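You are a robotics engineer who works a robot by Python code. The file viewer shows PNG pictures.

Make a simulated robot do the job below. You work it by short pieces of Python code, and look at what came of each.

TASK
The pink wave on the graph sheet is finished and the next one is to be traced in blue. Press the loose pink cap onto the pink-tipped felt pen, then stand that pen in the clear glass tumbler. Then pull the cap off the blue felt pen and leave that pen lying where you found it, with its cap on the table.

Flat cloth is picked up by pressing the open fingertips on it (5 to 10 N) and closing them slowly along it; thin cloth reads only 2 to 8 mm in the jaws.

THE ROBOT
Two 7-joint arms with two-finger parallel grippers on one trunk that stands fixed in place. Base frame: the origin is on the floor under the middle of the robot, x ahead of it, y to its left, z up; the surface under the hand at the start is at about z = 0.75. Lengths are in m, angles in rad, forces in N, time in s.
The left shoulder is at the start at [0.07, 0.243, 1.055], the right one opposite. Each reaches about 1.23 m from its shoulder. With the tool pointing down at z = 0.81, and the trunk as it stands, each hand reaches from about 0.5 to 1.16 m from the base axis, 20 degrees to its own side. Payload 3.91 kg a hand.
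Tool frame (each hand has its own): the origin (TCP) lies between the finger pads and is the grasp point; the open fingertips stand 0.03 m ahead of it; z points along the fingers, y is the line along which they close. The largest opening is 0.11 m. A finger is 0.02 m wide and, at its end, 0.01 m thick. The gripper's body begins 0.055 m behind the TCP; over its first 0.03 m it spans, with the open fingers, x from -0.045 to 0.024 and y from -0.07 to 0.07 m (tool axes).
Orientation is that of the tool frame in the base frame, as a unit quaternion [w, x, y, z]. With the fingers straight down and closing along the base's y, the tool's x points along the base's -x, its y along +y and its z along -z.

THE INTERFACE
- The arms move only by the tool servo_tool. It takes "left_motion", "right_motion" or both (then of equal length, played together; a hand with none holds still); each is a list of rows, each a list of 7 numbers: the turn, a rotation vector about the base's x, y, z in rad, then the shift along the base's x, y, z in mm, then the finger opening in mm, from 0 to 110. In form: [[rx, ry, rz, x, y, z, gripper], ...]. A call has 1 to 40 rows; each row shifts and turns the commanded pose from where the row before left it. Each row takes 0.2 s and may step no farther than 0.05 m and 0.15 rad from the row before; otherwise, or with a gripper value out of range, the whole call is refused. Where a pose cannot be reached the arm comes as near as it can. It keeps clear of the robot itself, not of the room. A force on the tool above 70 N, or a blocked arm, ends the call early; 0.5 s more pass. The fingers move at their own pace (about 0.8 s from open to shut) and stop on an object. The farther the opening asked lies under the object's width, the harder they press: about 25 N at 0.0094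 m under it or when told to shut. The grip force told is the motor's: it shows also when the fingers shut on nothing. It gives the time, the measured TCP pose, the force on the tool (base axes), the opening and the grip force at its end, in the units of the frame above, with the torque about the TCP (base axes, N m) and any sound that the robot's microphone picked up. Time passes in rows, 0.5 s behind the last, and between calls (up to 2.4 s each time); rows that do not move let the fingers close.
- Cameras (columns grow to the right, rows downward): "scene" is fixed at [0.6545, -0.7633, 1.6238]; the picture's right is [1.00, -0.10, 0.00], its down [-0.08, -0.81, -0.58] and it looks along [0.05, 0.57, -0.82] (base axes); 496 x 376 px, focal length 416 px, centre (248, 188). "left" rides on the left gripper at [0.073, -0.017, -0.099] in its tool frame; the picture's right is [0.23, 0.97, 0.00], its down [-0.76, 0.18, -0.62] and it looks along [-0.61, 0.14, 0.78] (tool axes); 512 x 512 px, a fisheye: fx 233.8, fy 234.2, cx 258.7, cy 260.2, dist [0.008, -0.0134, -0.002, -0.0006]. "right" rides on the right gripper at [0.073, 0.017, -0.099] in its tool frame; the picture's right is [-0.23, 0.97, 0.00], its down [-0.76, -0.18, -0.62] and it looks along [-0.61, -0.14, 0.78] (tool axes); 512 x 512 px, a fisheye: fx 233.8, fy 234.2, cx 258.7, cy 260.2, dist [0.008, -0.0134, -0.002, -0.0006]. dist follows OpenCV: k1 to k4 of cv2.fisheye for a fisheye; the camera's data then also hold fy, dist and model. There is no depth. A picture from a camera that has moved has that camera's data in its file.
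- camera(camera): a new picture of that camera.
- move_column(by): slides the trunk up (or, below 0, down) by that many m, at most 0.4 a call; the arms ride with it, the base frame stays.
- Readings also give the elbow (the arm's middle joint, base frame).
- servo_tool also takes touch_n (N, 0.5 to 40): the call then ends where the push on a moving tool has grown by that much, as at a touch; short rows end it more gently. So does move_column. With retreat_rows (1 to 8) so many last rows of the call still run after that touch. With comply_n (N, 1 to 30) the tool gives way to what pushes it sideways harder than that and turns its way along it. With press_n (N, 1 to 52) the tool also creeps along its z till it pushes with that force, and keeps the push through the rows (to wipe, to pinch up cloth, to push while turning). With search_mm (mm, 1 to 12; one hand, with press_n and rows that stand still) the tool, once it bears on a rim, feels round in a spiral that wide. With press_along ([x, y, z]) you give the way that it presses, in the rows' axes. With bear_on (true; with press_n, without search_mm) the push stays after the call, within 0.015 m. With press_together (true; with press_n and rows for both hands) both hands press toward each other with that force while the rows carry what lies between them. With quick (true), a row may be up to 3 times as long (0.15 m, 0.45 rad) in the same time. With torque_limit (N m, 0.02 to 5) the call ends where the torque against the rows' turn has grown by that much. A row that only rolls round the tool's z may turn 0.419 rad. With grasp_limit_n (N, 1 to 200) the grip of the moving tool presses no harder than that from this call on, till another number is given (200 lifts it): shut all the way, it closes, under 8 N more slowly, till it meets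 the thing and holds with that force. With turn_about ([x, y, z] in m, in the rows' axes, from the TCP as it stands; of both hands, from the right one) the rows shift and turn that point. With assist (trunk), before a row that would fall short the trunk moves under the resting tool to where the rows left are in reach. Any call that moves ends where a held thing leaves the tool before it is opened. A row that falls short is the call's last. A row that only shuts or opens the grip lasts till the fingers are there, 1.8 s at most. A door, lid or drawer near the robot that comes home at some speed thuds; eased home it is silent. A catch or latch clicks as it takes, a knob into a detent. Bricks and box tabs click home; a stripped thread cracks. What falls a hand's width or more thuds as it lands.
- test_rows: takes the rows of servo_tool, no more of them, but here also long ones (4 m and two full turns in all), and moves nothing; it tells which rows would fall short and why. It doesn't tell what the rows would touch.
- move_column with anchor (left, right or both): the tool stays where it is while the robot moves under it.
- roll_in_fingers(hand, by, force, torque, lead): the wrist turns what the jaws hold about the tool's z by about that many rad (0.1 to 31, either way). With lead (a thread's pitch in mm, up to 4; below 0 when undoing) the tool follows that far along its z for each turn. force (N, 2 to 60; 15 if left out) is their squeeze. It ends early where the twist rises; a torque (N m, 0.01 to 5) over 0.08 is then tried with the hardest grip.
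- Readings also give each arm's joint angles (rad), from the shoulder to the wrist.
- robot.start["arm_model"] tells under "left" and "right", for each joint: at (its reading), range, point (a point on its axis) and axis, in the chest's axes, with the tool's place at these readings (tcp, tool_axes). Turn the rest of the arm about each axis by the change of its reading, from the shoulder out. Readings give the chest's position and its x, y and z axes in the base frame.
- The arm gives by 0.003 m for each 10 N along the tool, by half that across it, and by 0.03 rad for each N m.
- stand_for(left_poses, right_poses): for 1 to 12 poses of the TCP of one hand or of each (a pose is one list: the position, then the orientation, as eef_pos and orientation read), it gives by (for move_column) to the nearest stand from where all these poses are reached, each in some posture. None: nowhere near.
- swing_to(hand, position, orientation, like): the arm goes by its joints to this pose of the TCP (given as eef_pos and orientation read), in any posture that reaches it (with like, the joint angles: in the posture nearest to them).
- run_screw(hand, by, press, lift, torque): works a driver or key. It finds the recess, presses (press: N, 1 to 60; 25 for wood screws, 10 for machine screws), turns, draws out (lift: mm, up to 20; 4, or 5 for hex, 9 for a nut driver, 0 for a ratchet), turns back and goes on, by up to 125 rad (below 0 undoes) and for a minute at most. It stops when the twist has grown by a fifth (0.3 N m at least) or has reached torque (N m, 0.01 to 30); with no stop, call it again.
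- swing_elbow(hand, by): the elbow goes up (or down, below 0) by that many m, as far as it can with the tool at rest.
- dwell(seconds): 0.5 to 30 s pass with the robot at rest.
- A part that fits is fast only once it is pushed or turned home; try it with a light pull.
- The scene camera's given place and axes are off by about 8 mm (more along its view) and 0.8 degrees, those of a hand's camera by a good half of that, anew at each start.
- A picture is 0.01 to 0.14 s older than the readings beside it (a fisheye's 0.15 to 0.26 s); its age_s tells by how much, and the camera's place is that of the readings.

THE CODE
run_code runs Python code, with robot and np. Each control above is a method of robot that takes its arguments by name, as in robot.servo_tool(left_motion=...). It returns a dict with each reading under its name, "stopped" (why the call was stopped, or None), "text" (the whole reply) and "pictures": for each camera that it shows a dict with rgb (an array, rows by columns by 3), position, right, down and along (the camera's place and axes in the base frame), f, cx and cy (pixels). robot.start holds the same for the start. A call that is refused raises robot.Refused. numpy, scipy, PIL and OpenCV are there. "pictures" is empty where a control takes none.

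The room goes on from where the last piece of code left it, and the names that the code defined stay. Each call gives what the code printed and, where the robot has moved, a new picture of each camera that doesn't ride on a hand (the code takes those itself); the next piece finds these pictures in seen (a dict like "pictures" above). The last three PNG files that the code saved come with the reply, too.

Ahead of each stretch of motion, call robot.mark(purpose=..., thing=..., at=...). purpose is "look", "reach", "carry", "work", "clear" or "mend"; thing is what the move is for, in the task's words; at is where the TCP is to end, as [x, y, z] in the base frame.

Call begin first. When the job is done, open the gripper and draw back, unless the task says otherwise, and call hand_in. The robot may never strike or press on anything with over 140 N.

Request:
begin()

```text
The code runs in /workdir/runs/start0.
clock: 0.0
left_eef_pos: [0.7996, 0.019, 1.0748]
left_orientation: [-0.001, -0.001, 1.0, 0.001]
left_contact_force: [-0.3, 0.0, 1.4]
left_torque: [-0.04, 0.03, 0.01]
left_gripper_width: 0.1103
left_grip_force: 0.1
left_joint angles: [1.541, 0.405, -1.112, 1.588, 1.543, -2.014, 1.169]
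left_elbow: [0.5804, 0.4234, 1.0565]
right_eef_pos: [0.6164, -0.639, 1.0662]
right_orientation: [0.0, 0.0, 1.0, 0.0]
right_contact_force: [-0.3, 0.2, -0.7]
right_torque: [0.02, 0.01, 0.02]
right_gripper_width: 0.1099
right_grip_force: 0.1
right_joint angles: [-0.07, 1.918, 0.188, 1.822, 1.929, -1.585, 0.3]
right_elbow: [0.1196, -0.7509, 1.244]
trunk travel left (down, up): [-0.5, 0.44]
chest position: [0.0089, -0.0043, 1.0542]
chest axes: [[1.0, -0.0002, -0.0086], [0.0002, 1.0, 0.0037], [0.0086, -0.0037, 1.0]]
at 0 s; pictures: scene
```

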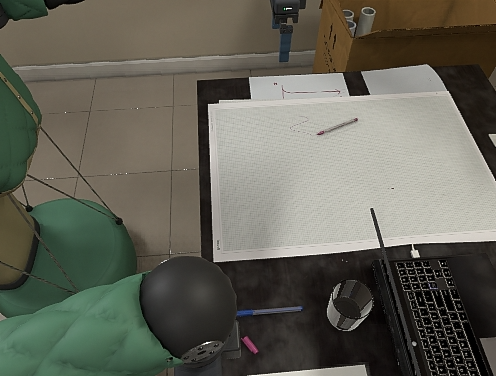

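```python
from PIL import Image
import cv2
print(robot.start.keys())
print(robot.start['text'] if 'text' in robot.start else '')
sc=robot.camera(camera='scene')['pictures']['scene']
print({k:v for k,v in sc.items() if k!='rgb'})
Image.fromarray(sc['rgb']).resize((496*3,376*3),Image.LANCZOS).save('sc.png')
L=robot.camera(camera='left')['pictures']['left']
R=robot.camera(camera='right')['pictures']['right']
print({k:v for k,v in L.items() if k!='rgb'})
print({k:v for k,v in R.items() if k!='rgb'})
Image.fromarray(L['rgb']).resize((1024,1024),Image.LANCZOS).save('L.png')
Image.fromarray(R['rgb']).resize((1024,1024),Image.LANCZOS).save('R.png')
```

```text
dict_keys(['stopped', 'text', 'clock', 'left_eef_pos', 'left_orientation', 'left_contact_force', 'left_torque', 'left_gripper_width', 'left_grip_force', 'left_joint angles', 'left_elbow', 'right_eef_pos', 'right_orientation', 'right_contact_force', 'right_torque', 'right_gripper_width', 'right_grip_force', 'right_joint angles', 'right_elbow', 'trunk travel left (down, up)', 'chest position', 'chest axes', 'pictures', 'arm_model'])
clock: 0.0
left_eef_pos: [0.7996, 0.019, 1.0748]
left_orientation: [-0.001, -0.001, 1.0, 0.001]
left_contact_force: [-0.3, 0.0, 1.4]
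left_torque: [-0.04, 0.03, 0.01]
left_gripper_width: 0.1103
left_grip_force: 0.1
left_joint angles: [1.541, 0.405, -1.112, 1.588, 1.543, -2.014, 1.169]
left_elbow: [0.5804, 0.4234, 1.0565]
right_eef_pos: [0.6164, -0.639, 1.0662]
right_orientation: [0.0, 0.0, 1.0, 0.0]
right_contact_force: [-0.3, 0.2, -0.7]
right_torque: [0.02, 0.01, 0.02]
right_gripper_width: 0.1099
right_grip_force: 0.1
right_joint angles: [-0.07, 1.918, 0.188, 1.822, 1.929, -1.585, 0.3]
right_elbow: [0.1196, -0.7509, 1.244]
trunk travel left (down, up): [-0.5, 0.44]
chest position: [0.0089, -0.0043, 1.0542]
chest axes: [[1.0, -0.0002, -0.0086], [0.0002, 1.0, 0.0037], [0.0086, -0.0037, 1.0]]
{'position': array([ 0.6545, -0.7633,  1.6238]), 'right': array([ 0.9955, -0.0951,  0.    ]), 'down': array([-0.0777, -0.8131, -0.577 ]), 'along': array([ 0.0549,  0.5744, -0.8168]), 'f': 416.0, 'cx': 248.0, 'cy': 188.0, 'age_s': 0.084}
{'position': array([0.7261, 0.0045, 1.1726]), 'right': array([-0.227 ,  0.9739,  0.0019]), 'down': array([0.7626, 0.1765, 0.6223]), 'along': array([ 0.6058,  0.1427, -0.7827]), 'f': 233.8, 'cx': 258.7, 'cy': 260.2, 'fy': 234.2, 'dist': array([ 0.008 , -0.0134, -0.002 , -0.0006]), 'model': 'fisheye', 'age_s': 0.26}
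{'position': array([ 0.5439, -0.6222,  1.1665]), 'right': array([0.2276, 0.9737, 0.0011]), 'down': array([ 0.7618, -0.1788,  0.6228]), 'along': array([ 0.6066, -0.141 , -0.7824]), 'f': 233.8, 'cx': 258.7, 'cy': 260.2, 'fy': 234.2, 'dist': array([ 0.008 , -0.0134, -0.002 , -0.0006]), 'model': 'fisheye', 'age_s': 0.257}
at 0 s; pictures: sc.png, L.png, R.png
```

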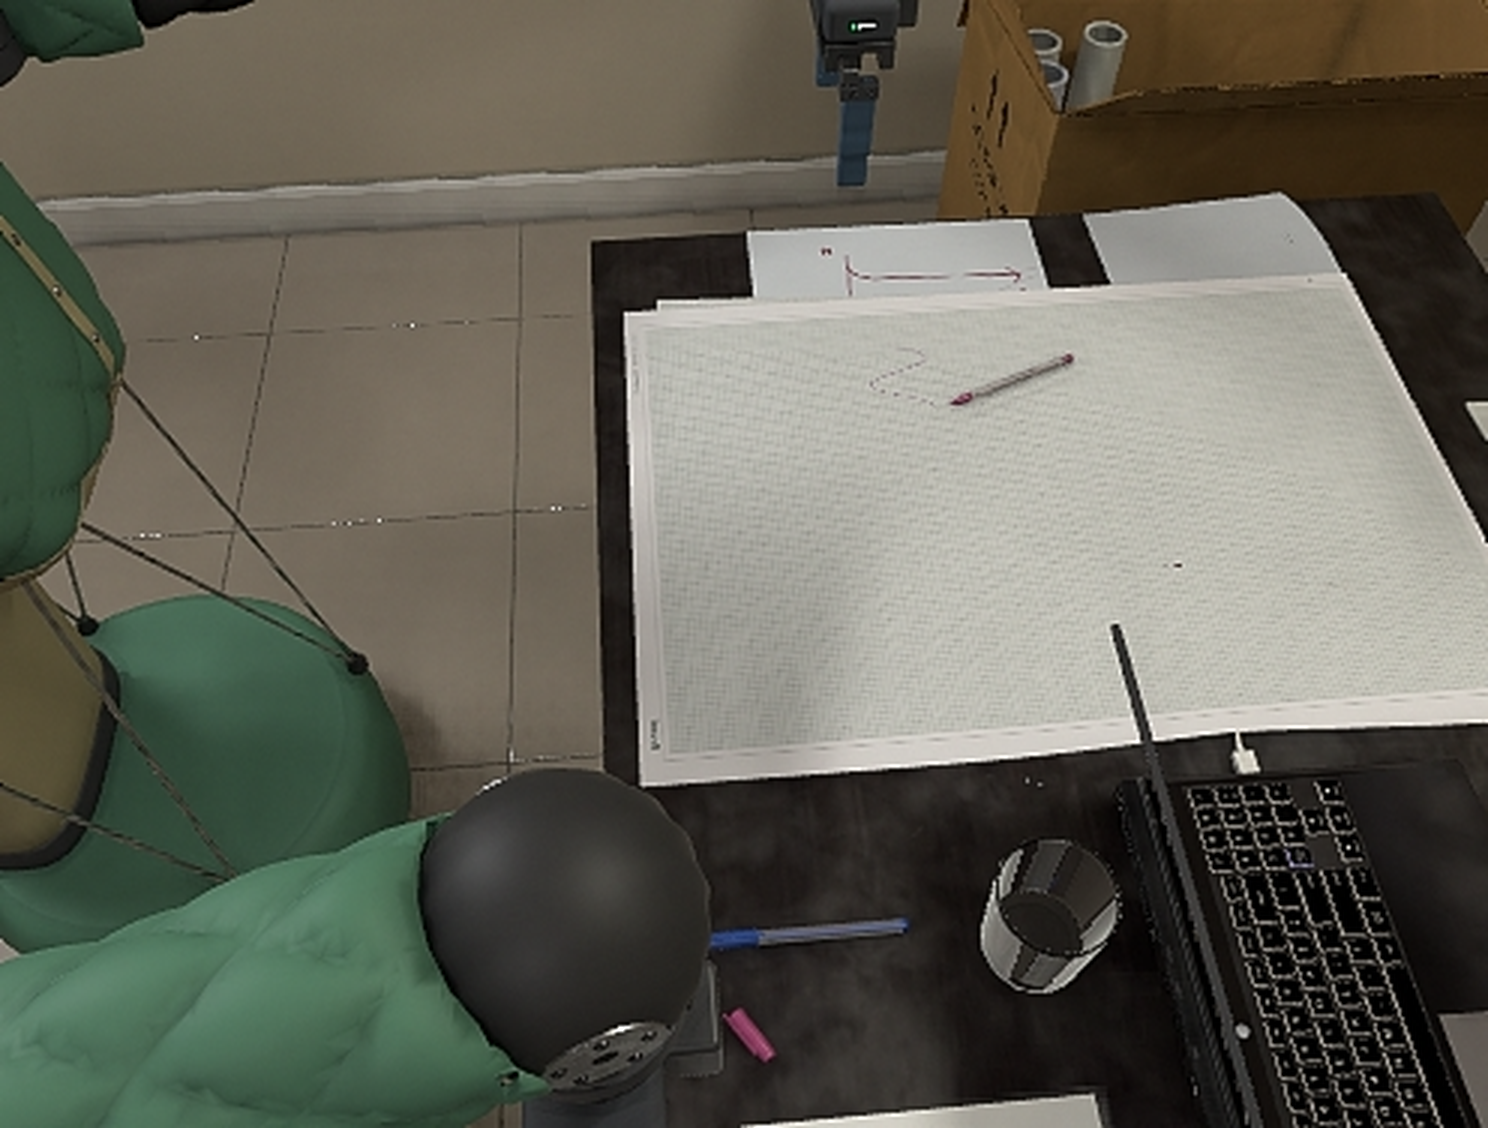

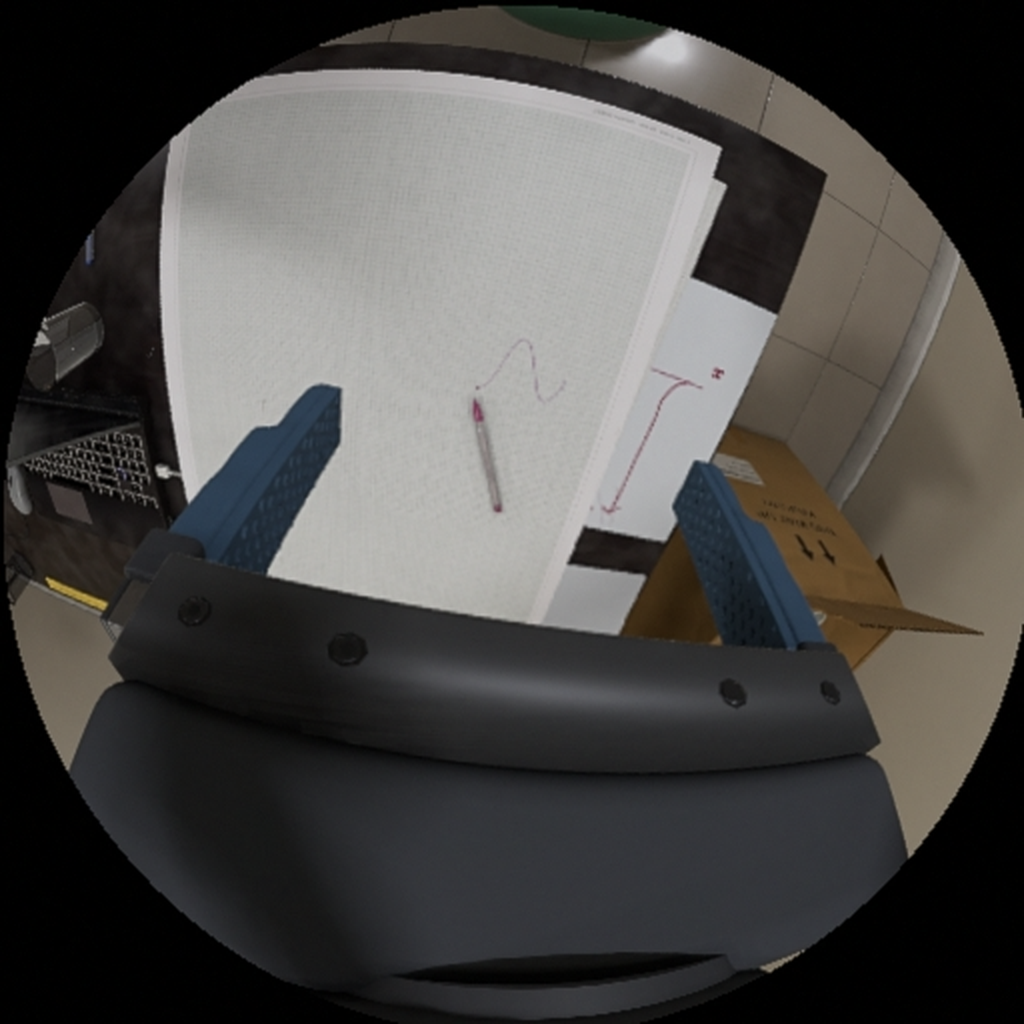

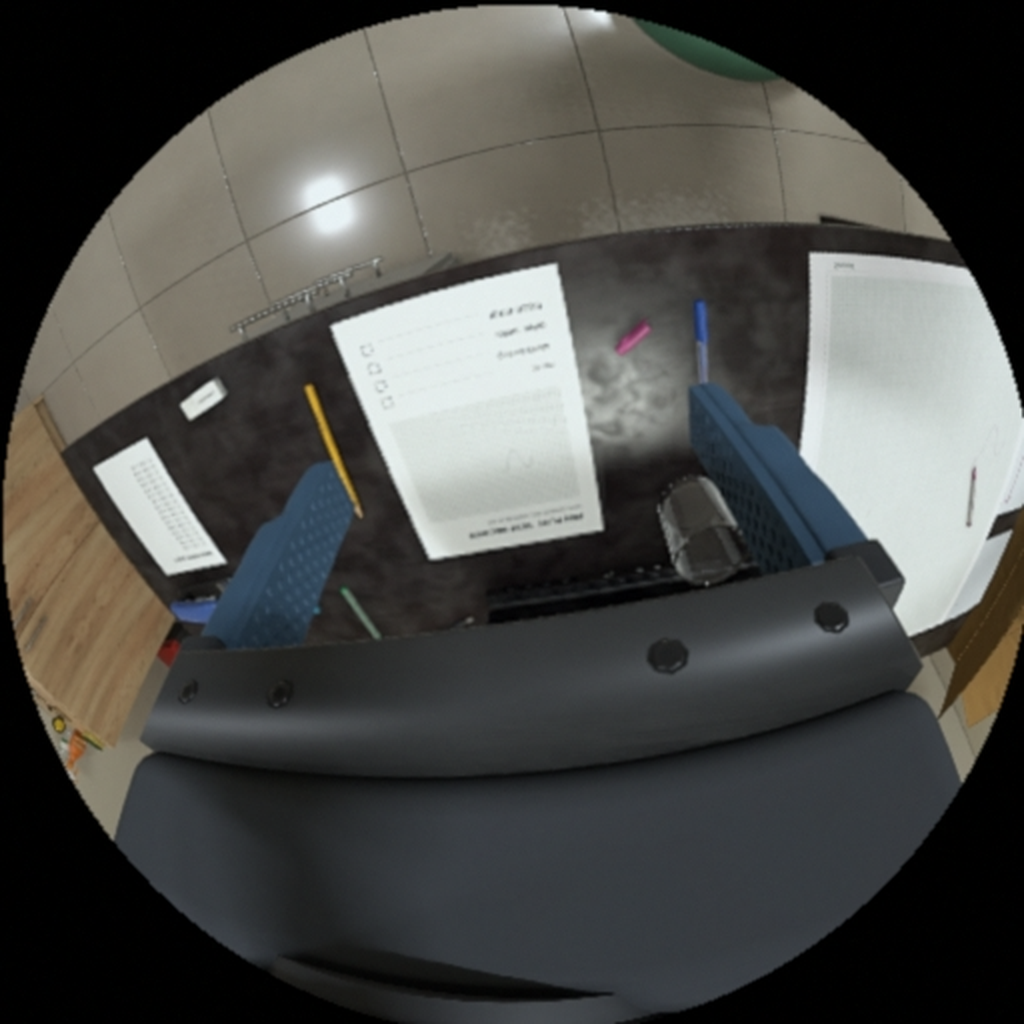

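```python
from scipy.spatial.transform import Rotation as Rot
np.set_printoptions(precision=4,suppress=True)
def ray(c,u,v):
    if c.get('model')=='fisheye':
        x=(u-c['cx'])/c['f']; y=(v-c['cy'])/c['fy']
        td=np.hypot(x,y); t=td; k=c['dist']
        for _ in range(20):
            t=t-(t*(1+k[0]*t**2+k[1]*t**4+k[2]*t**6+k[3]*t**8)-td)/(1+3*k[0]*t**2+5*k[1]*t**4+7*k[2]*t**6+9*k[3]*t**8)
        d=np.array([np.sin(t)*x/max(td,1e-9),np.sin(t)*y/max(td,1e-9),np.cos(t)])
    else:
        d=np.array([(u-c['cx'])/c['f'],(v-c['cy'])/c['f'],1.]); d/=np.linalg.norm(d)
    w=d[0]*np.array(c['right'])+d[1]*np.array(c['down'])+d[2]*np.array(c['along'])
    return w/np.linalg.norm(w)
def onz(c,u,v,z):
    d=ray(c,u,v); p=np.array(c['position']); return p+d*(z-p[2])/d[2]
def proj(c,P):
    d=np.array(P)-np.array(c['position'])
    x,y,z=d@c['right'],d@c['down'],d@c['along']
    if c.get('model')=='fisheye':
        r=np.hypot(x,y); t=np.arctan2(r,z); k=c['dist']
        td=t*(1+k[0]*t**2+k[1]*t**4+k[2]*t**6+k[3]*t**8)
        return np.array([c['cx']+c['f']*td*x/r,c['cy']+c['fy']*td*y/r])
    return np.array([c['cx']+c['f']*x/z,c['cy']+c['f']*y/z])
def tri(obs):
    A=np.zeros((3,3));b=np.zeros(3)
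    for c,u,v in obs:
        d=ray(c,u,v);M=np.eye(3)-np.outer(d,d);A+=M;b+=M@np.array(c['position'])
    P=np.linalg.solve(A,b)
    return P,[proj(c,P)-np.array([u,v]) for c,u,v in obs]
def crop(c,u,v,h,s,name=None,w=None):
    w=w or h
    im=Image.fromarray(c['rgb']).crop((int(u-w),int(v-h),int(u+w),int(v+h))).resize((2*w*s,2*h*s),Image.BICUBIC)
    if name: im.save(name)
    return im
sc0,L0,R0=sc,L,R
def s3(u,v): return ((u+.5)/3-.5,(v+.5)/3-.5)
def s2(u,v): return ((u+.5)/2-.5,(v+.5)/2-.5)
print('pink tip',tri([(sc,*s3(949,405)),(L,*s2(475,396))]))
print('pink end',tri([(sc,*s3(1074,357)),(L,*s2(499,513))]))
print('cap a',tri([(sc,*s3(731,1013)),(R,*s2(648,326))]))
print('cap b',tri([(sc,*s3(769,1058)),(R,*s2(618,351))]))
print('sheet corner',tri([(sc,*s3(640,786)),(R,*s2(810,253))]))
print('sheet corner2',tri([(sc,*s3(624,312)),(L,*s2(721,147))]))
print('table corner2',tri([(sc,*s3(591,241)),(L,*s2(826,175))]))
for z in (0.755,):
    print('blue cap end',onz(R,*s2(700,300),z),'junction',onz(R,*s2(702,343),z),onz(sc,*s3(758,937),z),'end',onz(sc,*s3(909,925),z))
    print('pink',onz(L,*s2(475,396),z),onz(L,*s2(499,513),z),onz(sc,*s3(949,405),z),onz(sc,*s3(1074,357),z))
    print('cap',onz(R,*s2(648,326),z),onz(R,*s2(618,351),z),onz(sc,*s3(731,1013),z),onz(sc,*s3(769,1058),z))
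crop(sc,300,325,45,9,'a.png',w=85)
crop(R,335,185,45,10,'b.png')
crop(L,243,228,45,10,'c.png')
```

```text
pink tip (array([0.9139, 0.0064, 0.7585]), [array([-1.829 ,  0.8604]), array([-0.1946,  2.893 ])])
pink end (array([1.0483, 0.0588, 0.7549]), [array([-1.1773,  0.9983]), array([0.1784, 1.9112])])
cap a (array([ 0.667 , -0.5311,  0.772 ]), [array([-0.1603,  1.9377]), array([2.0643, 0.1959])])
cap b (array([ 0.6892, -0.5598,  0.7631]), [array([-0.3255,  1.9187]), array([1.9471, 0.3407])])
sheet corner (array([ 0.615 , -0.3432,  0.7378]), [array([0.7683, 0.9353]), array([ 1.026 , -0.6967])])
sheet corner2 (array([0.6207, 0.1501, 0.7714]), [array([-0.8073, -0.3613]), array([-0.9263,  0.9578])])
table corner2 (array([0.5923, 0.2539, 0.7741]), [array([-0.4427, -0.3253]), array([-0.6432,  0.38  ])])
blue cap end [ 0.6531 -0.4788  0.755 ] junction [ 0.6953 -0.4801  0.755 ] [ 0.6915 -0.4724  0.755 ] end [ 0.7988 -0.474   0.755 ]
pink [0.9094 0.0057 0.755 ] [1.0431 0.0573 0.755 ] [0.9207 0.0123 0.755 ] [1.0527 0.0624 0.755 ]
cap [ 0.6713 -0.5311  0.755 ] [ 0.6908 -0.5621  0.755 ] [ 0.6679 -0.5227  0.755 ] [ 0.6906 -0.5543  0.755 ]
at 0 s; pictures: a.png, b.png, c.png
```

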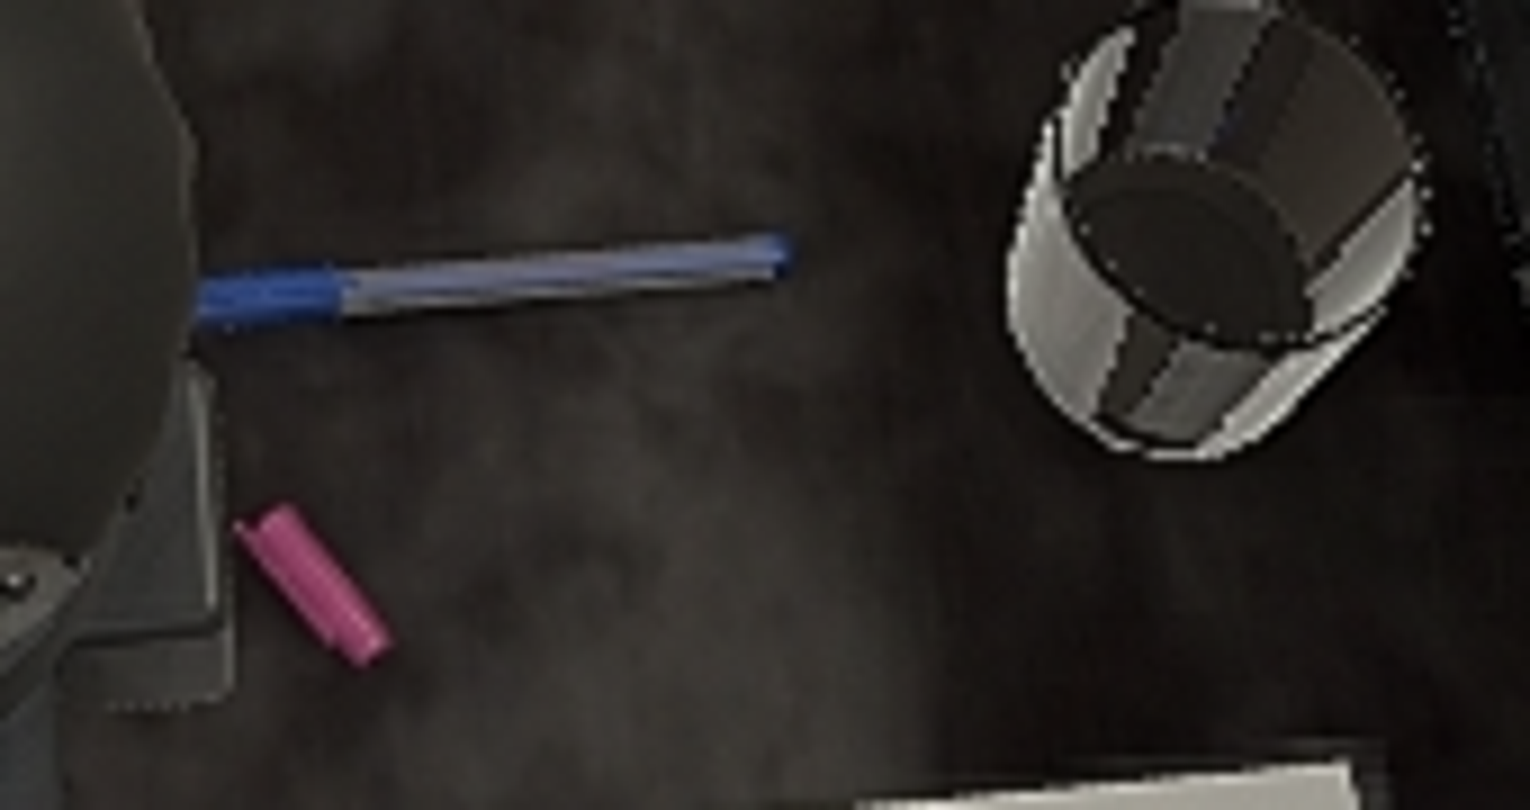

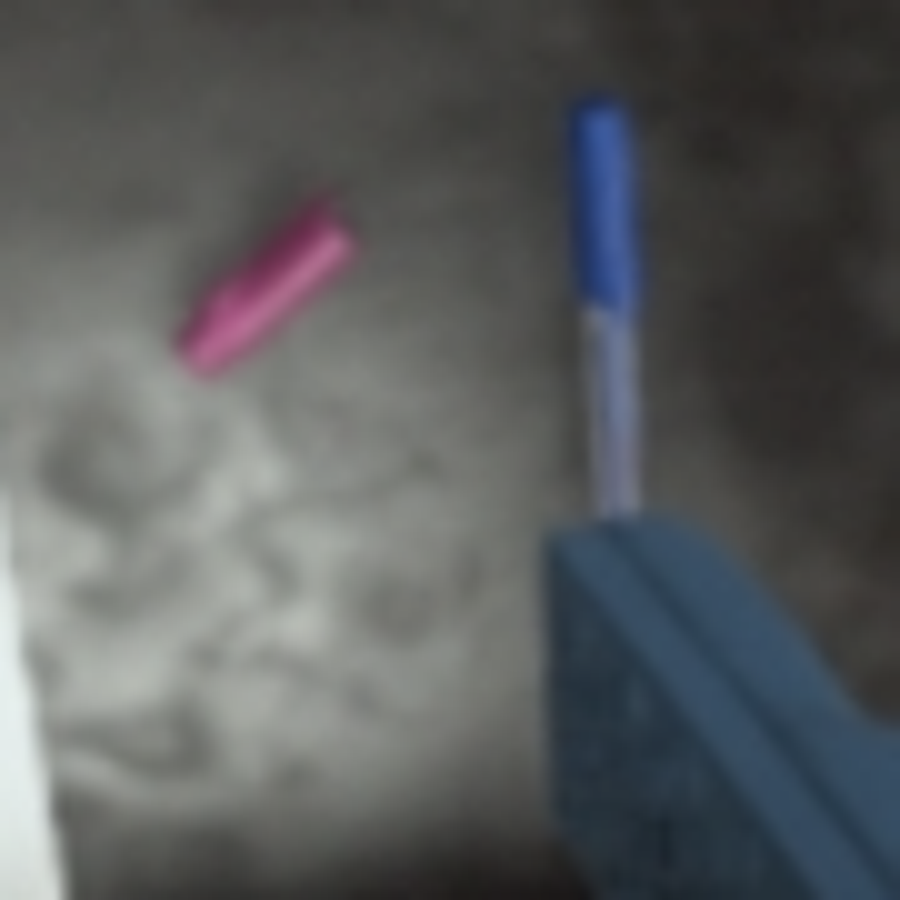

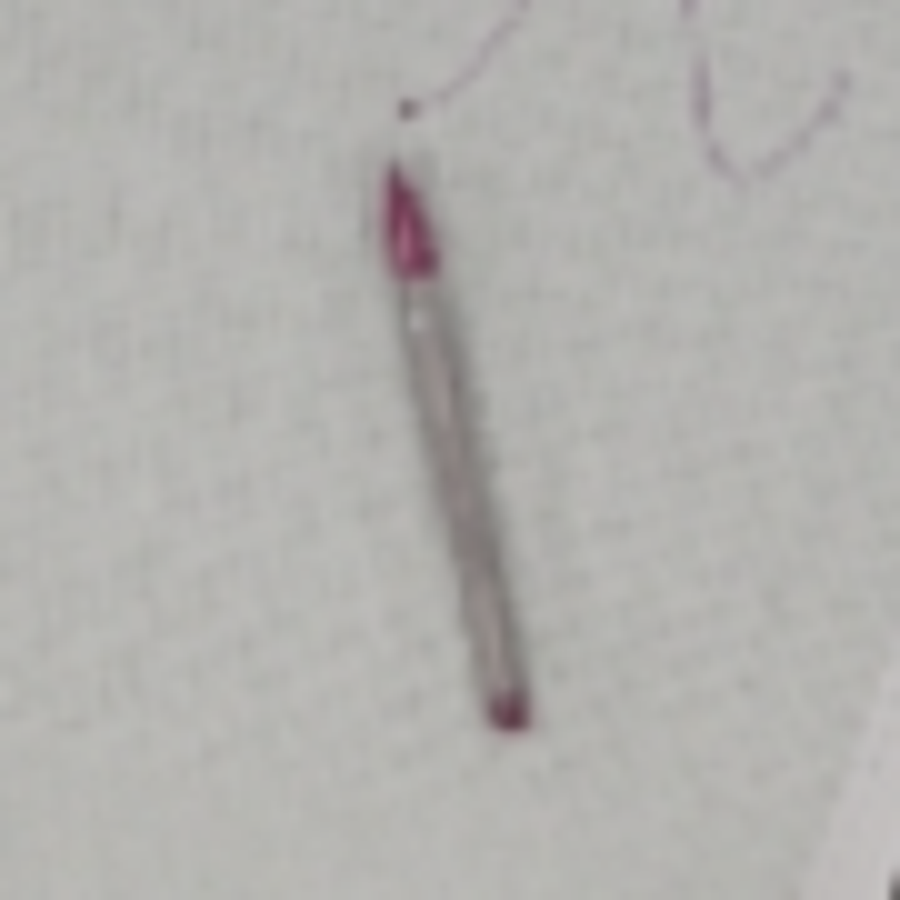

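```python
for h in ('left','right'):
    m=robot.start['arm_model'][h]
    print(h,m)
crop(sc,385,290,90,6,'a.png',w=75)
im=crop(L,55,205,65,8,w=55); a=np.array(im).astype(float); Image.fromarray((255*(a/255)**0.55).astype(np.uint8)).save('b.png')
im=crop(R,310,275,50,8,w=85); a=np.array(im).astype(float); Image.fromarray((255*(a/255)**0.55).astype(np.uint8)).save('c.png')
```

```text
left {'at': [1.54113, 0.40561, -1.1116, 1.58877, 1.54235, -2.01359, 1.16972], 'range': [[-1.15192, 2.96706], [-0.40143, 2.56563], [-2.56563, 2.56563], [0.03491, 2.51327], [-2.86234, 2.86234], [-2.00713, 2.00713], [-3.00197, 3.00197]], 'point': [[0.061, 0.1597, 0.0007], [0.061, 0.2464, 0.0004], [0.21, 0.3104, -0.003], [0.5713, 0.4292, 0.0053], [0.6609, 0.3108, 0.075], [0.7785, 0.0294, 0.224], [0.7794, 0.0291, 0.169]], 'axis': [[0.0, -1.0, 0.0037], [0.0212, 0.0037, 0.9998], [-0.9187, -0.3945, 0.0209], [0.1558, -0.4105, -0.8984], [-0.3464, 0.829, -0.4389], [-0.9202, -0.3912, -0.0126], [-0.0162, 0.0059, 0.9999]], 'slides': [False, False, False, False, False, False, False], 'tcp': [0.7816, 0.0283, 0.034], 'tool_axes': [[-0.9999, -0.0008, -0.0162], [-0.0008, 1.0, -0.0059], [0.0162, -0.0059, -0.9999]]}
right {'at': [-0.06964, 1.91759, 0.18902, 1.8223, 1.92876, -1.58406, 0.3002], 'range': [[-1.15192, 2.96706], [-0.40143, 2.56563], [-2.56563, 2.56563], [0.03491, 2.51327], [-2.86234, 2.86234], [-2.00713, 2.00713], [-3.00197, 3.00197]], 'point': [[0.061, -0.152, 0.0018], [0.061, -0.2386, 0.0021], [0.0643, -0.391, 0.0577], [0.109, -0.7442, 0.1918], [0.2714, -0.7301, 0.2095], [0.5955, -0.6296, 0.2187], [0.5964, -0.63, 0.1637]], 'axis': [[0.0, -1.0, 0.0037], [-0.9981, 0.0003, 0.0611], [0.0207, -0.9392, 0.3427], [-0.131, 0.3373, 0.9322], [0.9548, 0.2959, 0.0271], [0.2957, -0.9552, 0.0113], [0.0166, -0.0067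, -0.9998]], 'slides': [False, False, False, False, False, False, False], 'tcp': [0.5987, -0.6309, 0.0288], 'tool_axes': [[-0.9999, -0.0002, -0.0166], [-0.0001, 1.0, -0.0067], [0.0166, -0.0067, -0.9998]]}
at 0 s; pictures: a.png, b.png, c.png
```

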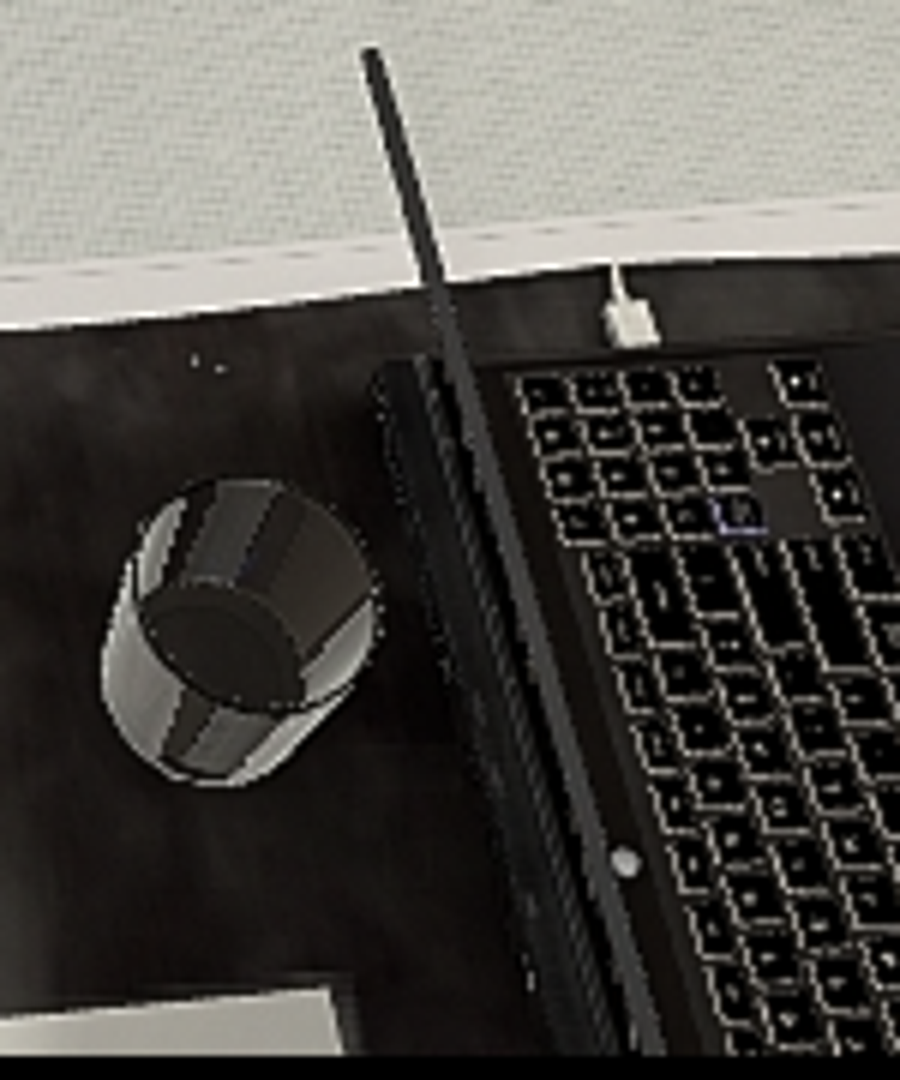

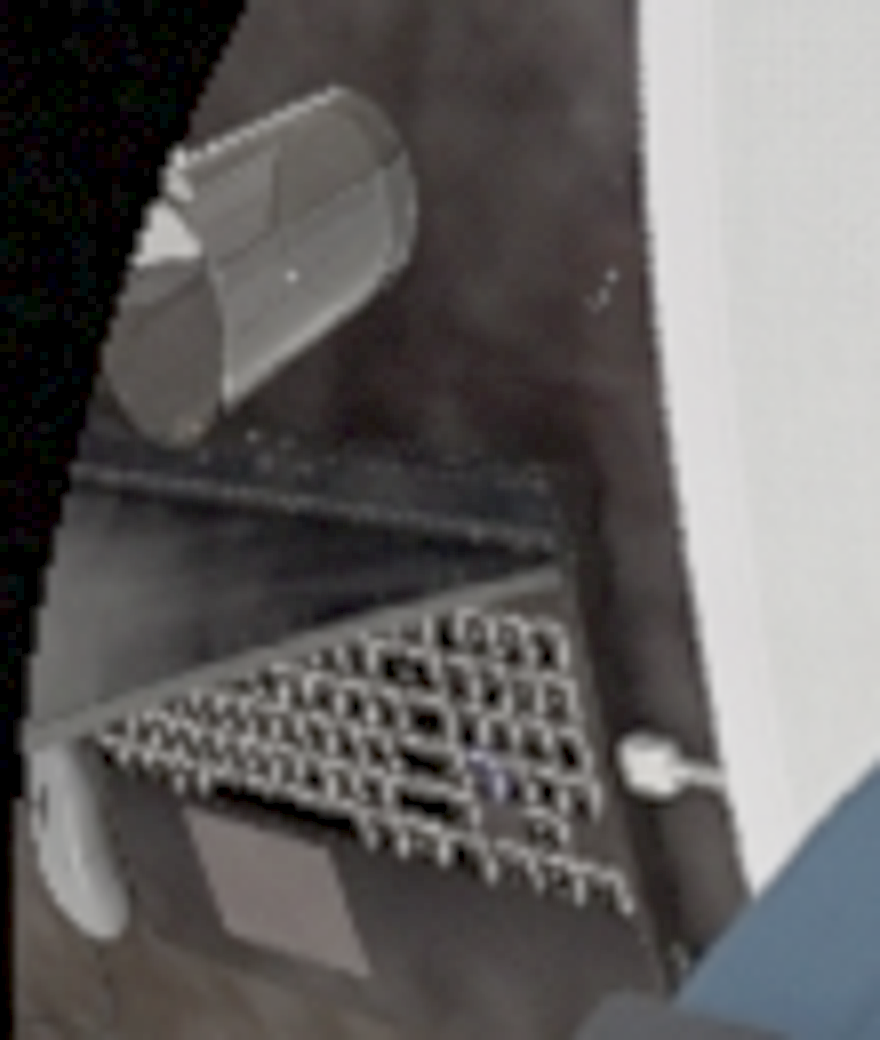

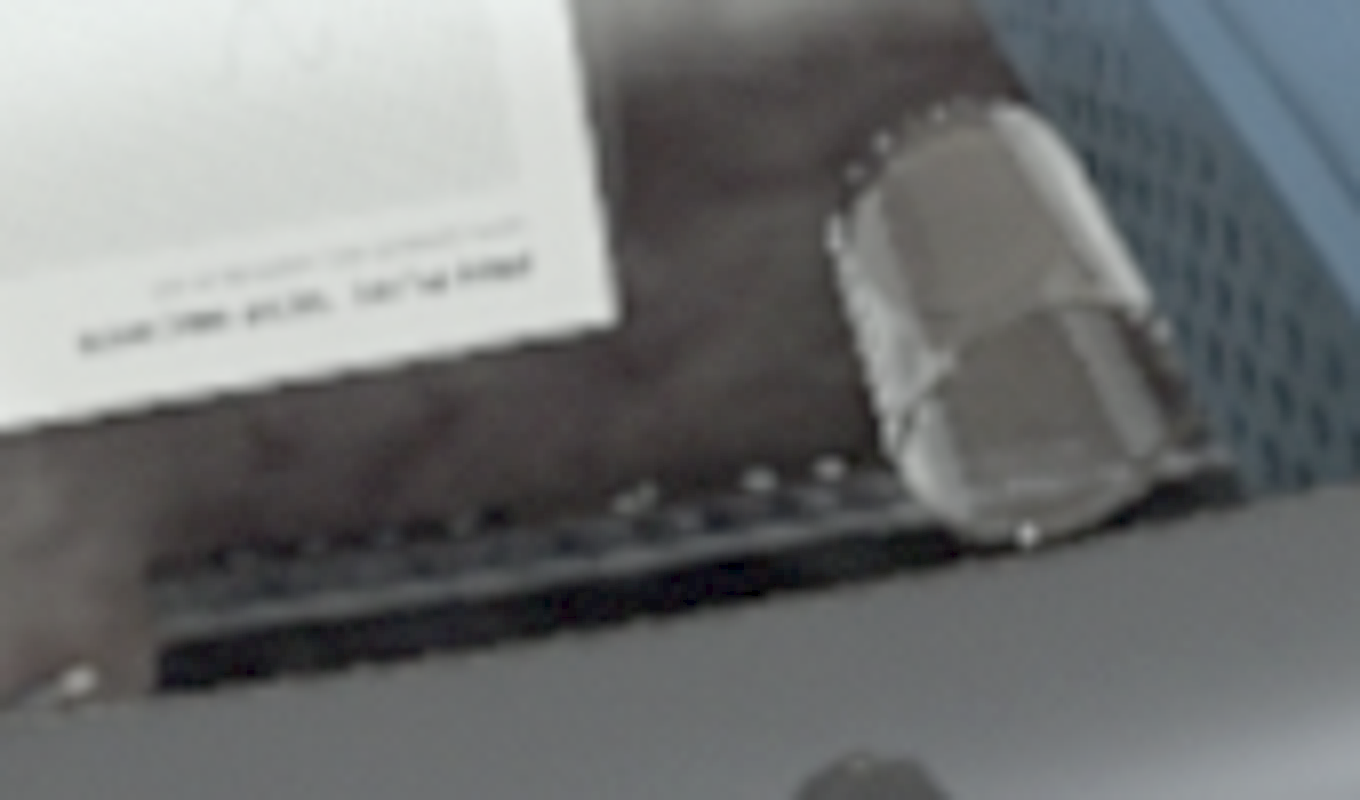

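```python
def cp(u0,v0,s,u,v): return (u0+(u+.5)/s-.5, v0+(v+.5)/s-.5)
n=np.cross(ray(L,*cp(0,140,8,560,575)),ray(L,*cp(0,140,8,25,745)))
d=ray(sc,*cp(310,200,6,370,50)); p=sc['position']
t=((L['position']-p)@n)/(d@n); top=p+t*d; print('screen top corner',top,proj(L,top))
print('hinge',onz(L,*cp(0,140,8,560,575),0.775), onz(sc,*cp(310,200,6,460,365),0.775))
print('top edge far',onz(sc,*cp(310,200,6,655,1050),top[2]))
# tumbler
def circfit(c,pts,z):
    P=np.array([onz(c,u,v,z)[:2] for u,v in pts]);A=np.c_[2*P,np.ones(len(P))];s=np.linalg.lstsq(A,(P**2).sum(1),rcond=None)[0]
    return s[:2],np.sqrt(s[2]+s[:2]@s[:2])
rimS=[cp(310,200,6,*q) for q in [(240,480),(330,510),(382,610),(350,685),(275,712),(190,680),(135,595),(165,505)]]
rimR=[cp(225,225,8,*q) for q in [(1070,305),(1140,310),(950,360),(895,440),(940,520),(1030,545),(1140,500),(1190,390)]]
for z in (0.83,0.84,0.85,0.86,0.87):
    print(z,circfit(sc,rimS,z),circfit(R,rimR,z))
botS=[cp(310,200,6,*q) for q in [(100,680),(130,750),(210,787),(280,755)]]
botR=[cp(225,225,8,*q) for q in [(830,240),(860,170),(930,112),(1010,100),(1060,135)]]
print(circfit(sc,botS,0.752),circfit(R,botR,0.752))
print(onz(sc,*cp(310,200,6,330,990),0.75),onz(R,*cp(225,225,8,617,323),0.75))
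print(onz(sc,*s3(640,786),0.75),onz(R,*s2(810,253),0.75))

AM=robot.start['arm_model']
CH_p=np.array(robot.start['chest position']);CH_R=np.array(robot.start['chest axes']).T
def fk(h,q,chp=None,chR=None,full=False):
    m=AM[h];chp=CH_p if chp is None else chp; chR=CH_R if chR is None else chR
    Rm=np.eye(3);t=np.zeros(3);pts=[]
    for i in range(7):
        a=np.array(m['axis'][i]);a=a/np.linalg.norm(a);p=np.array(m['point'][i])
        pts.append(chp+chR@(Rm@p+t))
        Ri=Rot.from_rotvec(a*(q[i]-m['at'][i])).as_matrix()
        t=Rm@(p-Ri@p)+t;Rm=Rm@Ri
    P=chp+chR@(Rm@np.array(m['tcp'])+t);O=chR@Rm@np.array(m['tool_axes']).T
    return (P,O,np.array(pts)) if full else (P,O)
for h in ('left','right'): print(fk(h,robot.start[h+'_joint angles'],full=True))
```

```text
screen top corner [ 0.9029 -0.3992  1.0178] [-13.5118 239.5949]
hinge [ 0.9916 -0.391   0.775 ] [ 0.9989 -0.392   0.775 ]
top edge far [ 0.896  -0.6671  1.0178]
0.83 (array([ 0.8874, -0.489 ]), np.float64(0.03974612230248641)) (array([ 0.8989, -0.4958]), np.float64(0.042771775757315826))
0.84 (array([ 0.8845, -0.4924]), np.float64(0.03924541529438701)) (array([ 0.8884, -0.4995]), np.float64(0.04150069772590306))
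0.85 (array([ 0.8815, -0.4959]), np.float64(0.03874470828628802)) (array([ 0.8778, -0.5033]), np.float64(0.04022961969446878))
0.86 (array([ 0.8786, -0.4993]), np.float64(0.03824400127819527)) (array([ 0.8673, -0.5071]), np.float64(0.03895854166305647))
0.87 (array([ 0.8757, -0.5028]), np.float64(0.03774329427009725)) (array([ 0.8567, -0.5108]), np.float64(0.037687463631615334))
(array([ 0.8812, -0.4942]), np.float64(0.03449171601413991)) (array([ 0.8848, -0.4987]), np.float64(0.03829572066580641))
[ 0.9021 -0.5966  0.75  ] [ 0.9036 -0.6025  0.75  ]
[ 0.614  -0.3464  0.75  ] [ 0.6144 -0.3537  0.75  ]
(array([0.7908, 0.0234, 1.0813]), array([[-1.    ,  0.0003,  0.0063],
       [ 0.0004,  1.    , -0.0018],
       [-0.0063, -0.0018, -1.0001]]), array([[0.0699, 0.1554, 1.055 ],
       [0.07  , 0.2421, 1.055 ],
       [0.219 , 0.306 , 1.0505],
       [0.5804, 0.4244, 1.0561],
       [0.6707, 0.3058, 1.1245],
       [0.7896, 0.0238, 1.2713],
       [0.79  , 0.0237, 1.2163]]))
(array([ 0.6075, -0.6357,  1.075 ]), array([[-1.0001,  0.0004,  0.0058],
       [ 0.0005,  1.    , -0.0035],
       [-0.0058, -0.0034, -1.    ]]), array([[ 0.0699, -0.1563,  1.0549],
       [ 0.0699, -0.2429,  1.0549],
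       [ 0.0736, -0.3955,  1.11  ],
       [ 0.1195, -0.7492,  1.2425],
       [ 0.2821, -0.7353,  1.2586],
       [ 0.6063, -0.635 ,  1.265 ],
       [ 0.6066, -0.6353,  1.21  ]]))
at 0 s; pictures: none, as the robot has not moved
```

```python
from scipy.optimize import least_squares
from math import comb
S=dict(robot.start)
def upd(r):
    for k,v in r.items():
        if k not in('pictures',): S[k]=v
    return r
def q2R(q): return Rot.from_quat([q[1],q[2],q[3],q[0]]).as_matrix()
def R2q(M):
    x,y,z,w=Rot.from_matrix(M).as_quat(); return [w,x,y,z]
def pose(h): return np.array(S[h+'_eef_pos'],float),q2R(S[h+'_orientation'])
def frame(x,z):
    z=np.array(z,float);z/=np.linalg.norm(z);x=np.array(x,float);x=x-z*(x@z);x/=np.linalg.norm(x)
    return np.c_[x,np.cross(z,x),z]
def hd(a): a=np.radians(a); return np.array([np.cos(a),np.sin(a),0])
DOWN=np.array([0,0,-1.]);UP=-DOWN
G={'left':110.,'right':110.}
def ease(t,a=0.3):
    t=np.clip(t,0,1);v=1/(1-a)
    return np.where(t<a,v*t*t/(2*a),np.where(t>1-a,1-v*(1-t)**2/(2*a),v*(t-a/2)))
def bez(C,s):
    n=len(C)-1;return sum(comb(n,i)*(1-s)**(n-i)*s**i*np.array(C[i],float) for i in range(n+1))
def mkpath(h,ctrl,R1=None,g=None,rw=(0,1),gw=(0,1),tw=(0,1),start=None,g0=None):
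    P0,R0_=pose(h) if start is None else start
    R1=R0_ if R1 is None else R1; g0=G[h] if g0 is None else g0; g=g0 if g is None else g
    C=[P0]+[np.array(c,float) for c in ctrl]
    ss=np.linspace(0,1,200);PP=np.array([bez(C,s) for s in ss]);al=np.r_[0,np.cumsum(np.linalg.norm(np.diff(PP,axis=0),axis=1))]
    rv=Rot.from_matrix(R1@R0_.T).as_rotvec()
    def f(t):
        t=np.clip((t-tw[0])/(tw[1]-tw[0]),0,1)
        s=np.interp(float(ease(t))*al[-1],al,ss) if al[-1]>1e-9 else 0
        u=float(ease((t-rw[0])/(rw[1]-rw[0])));w=np.clip((t-gw[0])/(gw[1]-gw[0]),0,1)
        return bez(C,s),Rot.from_rotvec(rv*u).as_matrix()@R0_,g0+(g-g0)*w
    return f
def torows(f,n):
    out=[];P,M,_=f(0)
    for i in range(1,n+1):
        P2,M2,g=f(i/n)
        out.append([*map(float,Rot.from_matrix(M2@M.T).as_rotvec()),*map(float,(P2-P)*1000),float(g)]);P,M=P2,M2
    return out
def plan(fs,vmax=42,wmax=0.135,nmin=2):
    for n in range(nmin,81):
        rs={h:torows(f,n) for h,f in fs.items()}
        if all(np.linalg.norm(np.array(r)[:,3:6],axis=1).max()<=vmax and np.linalg.norm(np.array(r)[:,:3],axis=1).max()<=wmax for r in rs.values()): return rs
    raise Exception('too long')
def show(r,hs=('left','right')):
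    print('stopped:',r.get('stopped'),'| t',r.get('clock'), '|',{k:r[k] for k in r if 'sound' in k})
    for h in hs:
        if h+'_eef_pos' in r: print(h,r[h+'_eef_pos'],r[h+'_orientation'],'F',r[h+'_contact_force'],'T',r[h+'_torque'],'w',r[h+'_gripper_width'],r[h+'_grip_force'],'q',r[h+'_joint angles'])
def run(rs,**kw):
    r=upd(robot.servo_tool(**{h+'_motion':v for h,v in rs.items()},**kw))
    for h,v in rs.items(): G[h]=v[-1][6]
    show(r,list(rs)); return r
def test(rs):
    r=robot.test_rows(**{h+'_motion':v for h,v in rs.items()}); print(r['text']); return r
def cam(n): return robot.camera(camera=n)['pictures'][n]
def ik(h,P,M,q0):
    lo,hi=np.array(AM[h]['range']).T;q0=np.clip(q0,lo+1e-3,hi-1e-3)
    def e(q):
        p,o=fk(h,q);return np.r_[(p-P)*10,Rot.from_matrix(o@M.T).as_rotvec()*2,(q-q0)*0.02]
    s=least_squares(e,q0,bounds=(lo,hi));return s.x,np.linalg.norm(s.fun[:6])
def track(h,f,q0,n=20,pr=False):
    q=np.array(q0);worst=0
    for i in range(1,n+1):
        P,M,_=f(i/n);q,e=ik(h,P,M,q);worst=max(worst,e)
        if pr: print(i,q.round(2),round(e,3))
    print(h,q.round(2),'err',round(worst,3),'elbow',fk(h,q,full=True)[2][3].round(2),'wrist',fk(h,q,full=True)[2][5].round(2));return q
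tipP=np.array([0.911,0.006,0.755]);endP=np.array([1.045,0.058,0.755]);dP=(tipP-endP)/np.linalg.norm(tipP-endP)
gL=tipP-dP*0.068;RL=frame(dP,DOWN)
dC=np.array([-0.56,0.83,0]);gR=np.array([0.681,-0.546,0.755]);RR=frame(dC,DOWN)
fl=mkpath('left',[gL+[0,0,0.025]],RL);fr=mkpath('right',[gR+[0,0,0.025]],RR)
ql=track('left',fl,S['left_joint angles']);qr=track('right',fr,S['right_joint angles'])
for M,hl,hr in [([0.78,-0.25,0.93],-65,35),([0.76,-0.33,0.92],-75,25),([0.74,-0.2,0.93],-55,45)]:
    M=np.array(M);print(M,hl,hr)
    f1=mkpath('left',[M-0.025*hd(hl)],frame(UP,hd(hl)),start=fl(1)[:2]);f2=mkpath('right',[M+[0,0,0.1]-0.025*hd(hr)],frame(DOWN,hd(hr)),start=fr(1)[:2])
    q1=track('left',f1,ql);q2=track('right',f2,qr)
    f3=mkpath('right',[[0.84,-0.5,0.9]],frame(DOWN,hd(0)),start=f2(1)[:2]);track('right',f3,q2)
```

```text
left [ 1.33  0.26 -1.28  1.07  1.26 -1.66  1.13] err 0.0 elbow [0.59 0.35 0.94] wrist [0.97 0.03 0.97]
right [-0.73  2.14  0.25  1.85  1.88 -0.95  1.43] err 0.0 elbow [ 0.3  -0.7   1.25] wrist [ 0.68 -0.55  0.97]
[ 0.78 -0.25  0.93] -65 35
left [ 0.65  0.06 -0.66  1.82  0.92 -0.71  2.86] err 0.0 elbow [0.42 0.25 0.64] wrist [ 0.69 -0.06  0.93]
right [-1.15  1.92  1.03  2.18 -0.52 -0.36  2.16] err 0.0 elbow [ 0.28 -0.74  1.13] wrist [ 0.6  -0.37  1.03]
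right [-1.15  1.91  0.75  1.93 -0.53 -0.77  2.23] err 0.0 elbow [ 0.27 -0.74  1.11] wrist [ 0.65 -0.5   0.9 ]
[ 0.76 -0.33  0.92] -75 25
left [ 0.71  0.01 -0.75  1.7   1.14 -0.68  2.69] err 0.0 elbow [0.44 0.22 0.66] wrist [ 0.7  -0.12  0.92]
right [-0.94  1.82  0.79  2.23 -0.45 -0.46  2.08] err 0.0 elbow [ 0.21 -0.76  1.13] wrist [ 0.57 -0.42  1.02]
right [-1.15  1.91  0.75  1.93 -0.53 -0.77  2.23] err 0.0 elbow [ 0.27 -0.74  1.11] wrist [ 0.65 -0.5   0.9 ]
[ 0.74 -0.2   0.93] -55 45
left [ 0.49  0.02 -0.57  2.01  0.61 -0.82  3.  ] err 0.0 elbow [0.35 0.23 0.59] wrist [ 0.62 -0.02  0.93]
right [-1.15  1.94  1.03  2.22 -0.78 -0.28  2.4 ] err 0.0 elbow [ 0.28 -0.74  1.13] wrist [ 0.59 -0.35  1.03]
right [-1.15  1.91  0.75  1.93 -0.53 -0.77  2.23] err 0.0 elbow [ 0.27 -0.74  1.11] wrist [ 0.65 -0.5   0.9 ]
at 0 s; pictures: none, as the robot has not moved
```

```python
hL=np.r_[gL[:2],0.83];hR=np.r_[gR[:2],0.83]
rs=plan({'left':mkpath('left',[hL+[0,0,0.10],hL],RL,g=34,rw=(0,.85),gw=(.1,.8)),'right':mkpath('right',[hR+[0,0,0.10],hR],RR,g=34,rw=(0,.9),gw=(.1,.8))},vmax=38)
print(len(rs['left']));test(rs)
robot.mark(purpose='reach',thing='pink-tipped felt pen (left hand) and loose pink cap (right hand)',at=[float(v) for v in np.r_[gL[:2],0.781]])
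r=run(rs);print(r['text'])
L1=cam('left');R1=cam('right')
Image.fromarray(L1['rgb']).resize((1024,1024),Image.BICUBIC).save('L.png')
Image.fromarray(R1['rgb']).resize((1024,1024),Image.BICUBIC).save('R.png')
```

```text
12
every row is in reach
stopped: None | t 3.6 | {}
left [0.9743, 0.0336, 0.832] [0.0, -0.181, 0.983, -0.001] F [0.3, 0.7, 0.5] T [-0.01, 0.02, -0.01] w 0.0344 0.1 q [1.51, 0.318, -1.506, 1.136, 1.494, -1.576, 1.182]
right [0.679, -0.5455, 0.8324] [-0.001, 0.469, 0.883, 0.001] F [0.0, -0.5, 0.4] T [-0.02, -0.01, -0.03] w 0.0344 0.0 q [-0.586, 2.122, 0.209, 1.89, 1.909, -1.026, 1.428]
clock: 3.6
left_eef_pos: [0.9743, 0.0336, 0.832]
left_orientation: [0.0, -0.181, 0.983, -0.001]
left_contact_force: [0.3, 0.7, 0.5]
left_torque: [-0.01, 0.02, -0.01]
left_gripper_width: 0.0344
left_grip_force: 0.1
left_joint angles: [1.51, 0.318, -1.506, 1.136, 1.494, -1.576, 1.182]
left_elbow: [0.5953, 0.3767, 1.0249]
right_eef_pos: [0.679, -0.5455, 0.8324]
right_orientation: [-0.001, 0.469, 0.883, 0.001]
right_contact_force: [0.0, -0.5, 0.4]
right_torque: [-0.02, -0.01, -0.03]
right_gripper_width: 0.0344
right_grip_force: 0.0
right_joint angles: [-0.586, 2.122, 0.209, 1.89, 1.909, -1.026, 1.428]
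right_elbow: [0.262, -0.701, 1.2768]
left joints allow a turn about the tool's z of: [4.014, -1.745]
right joints allow a turn about the tool's z of: [1.92, -4.363]
trunk travel left (down, up): [-0.5, 0.44]
chest position: [0.0102, -0.0038, 1.0553]
chest axes: [[1.0, 0.0, -0.0099], [0.0, 1.0, 0.0032], [0.0099, -0.0032, 0.9999]]
at 4 s; pictures: scene, L.png, R.png
```

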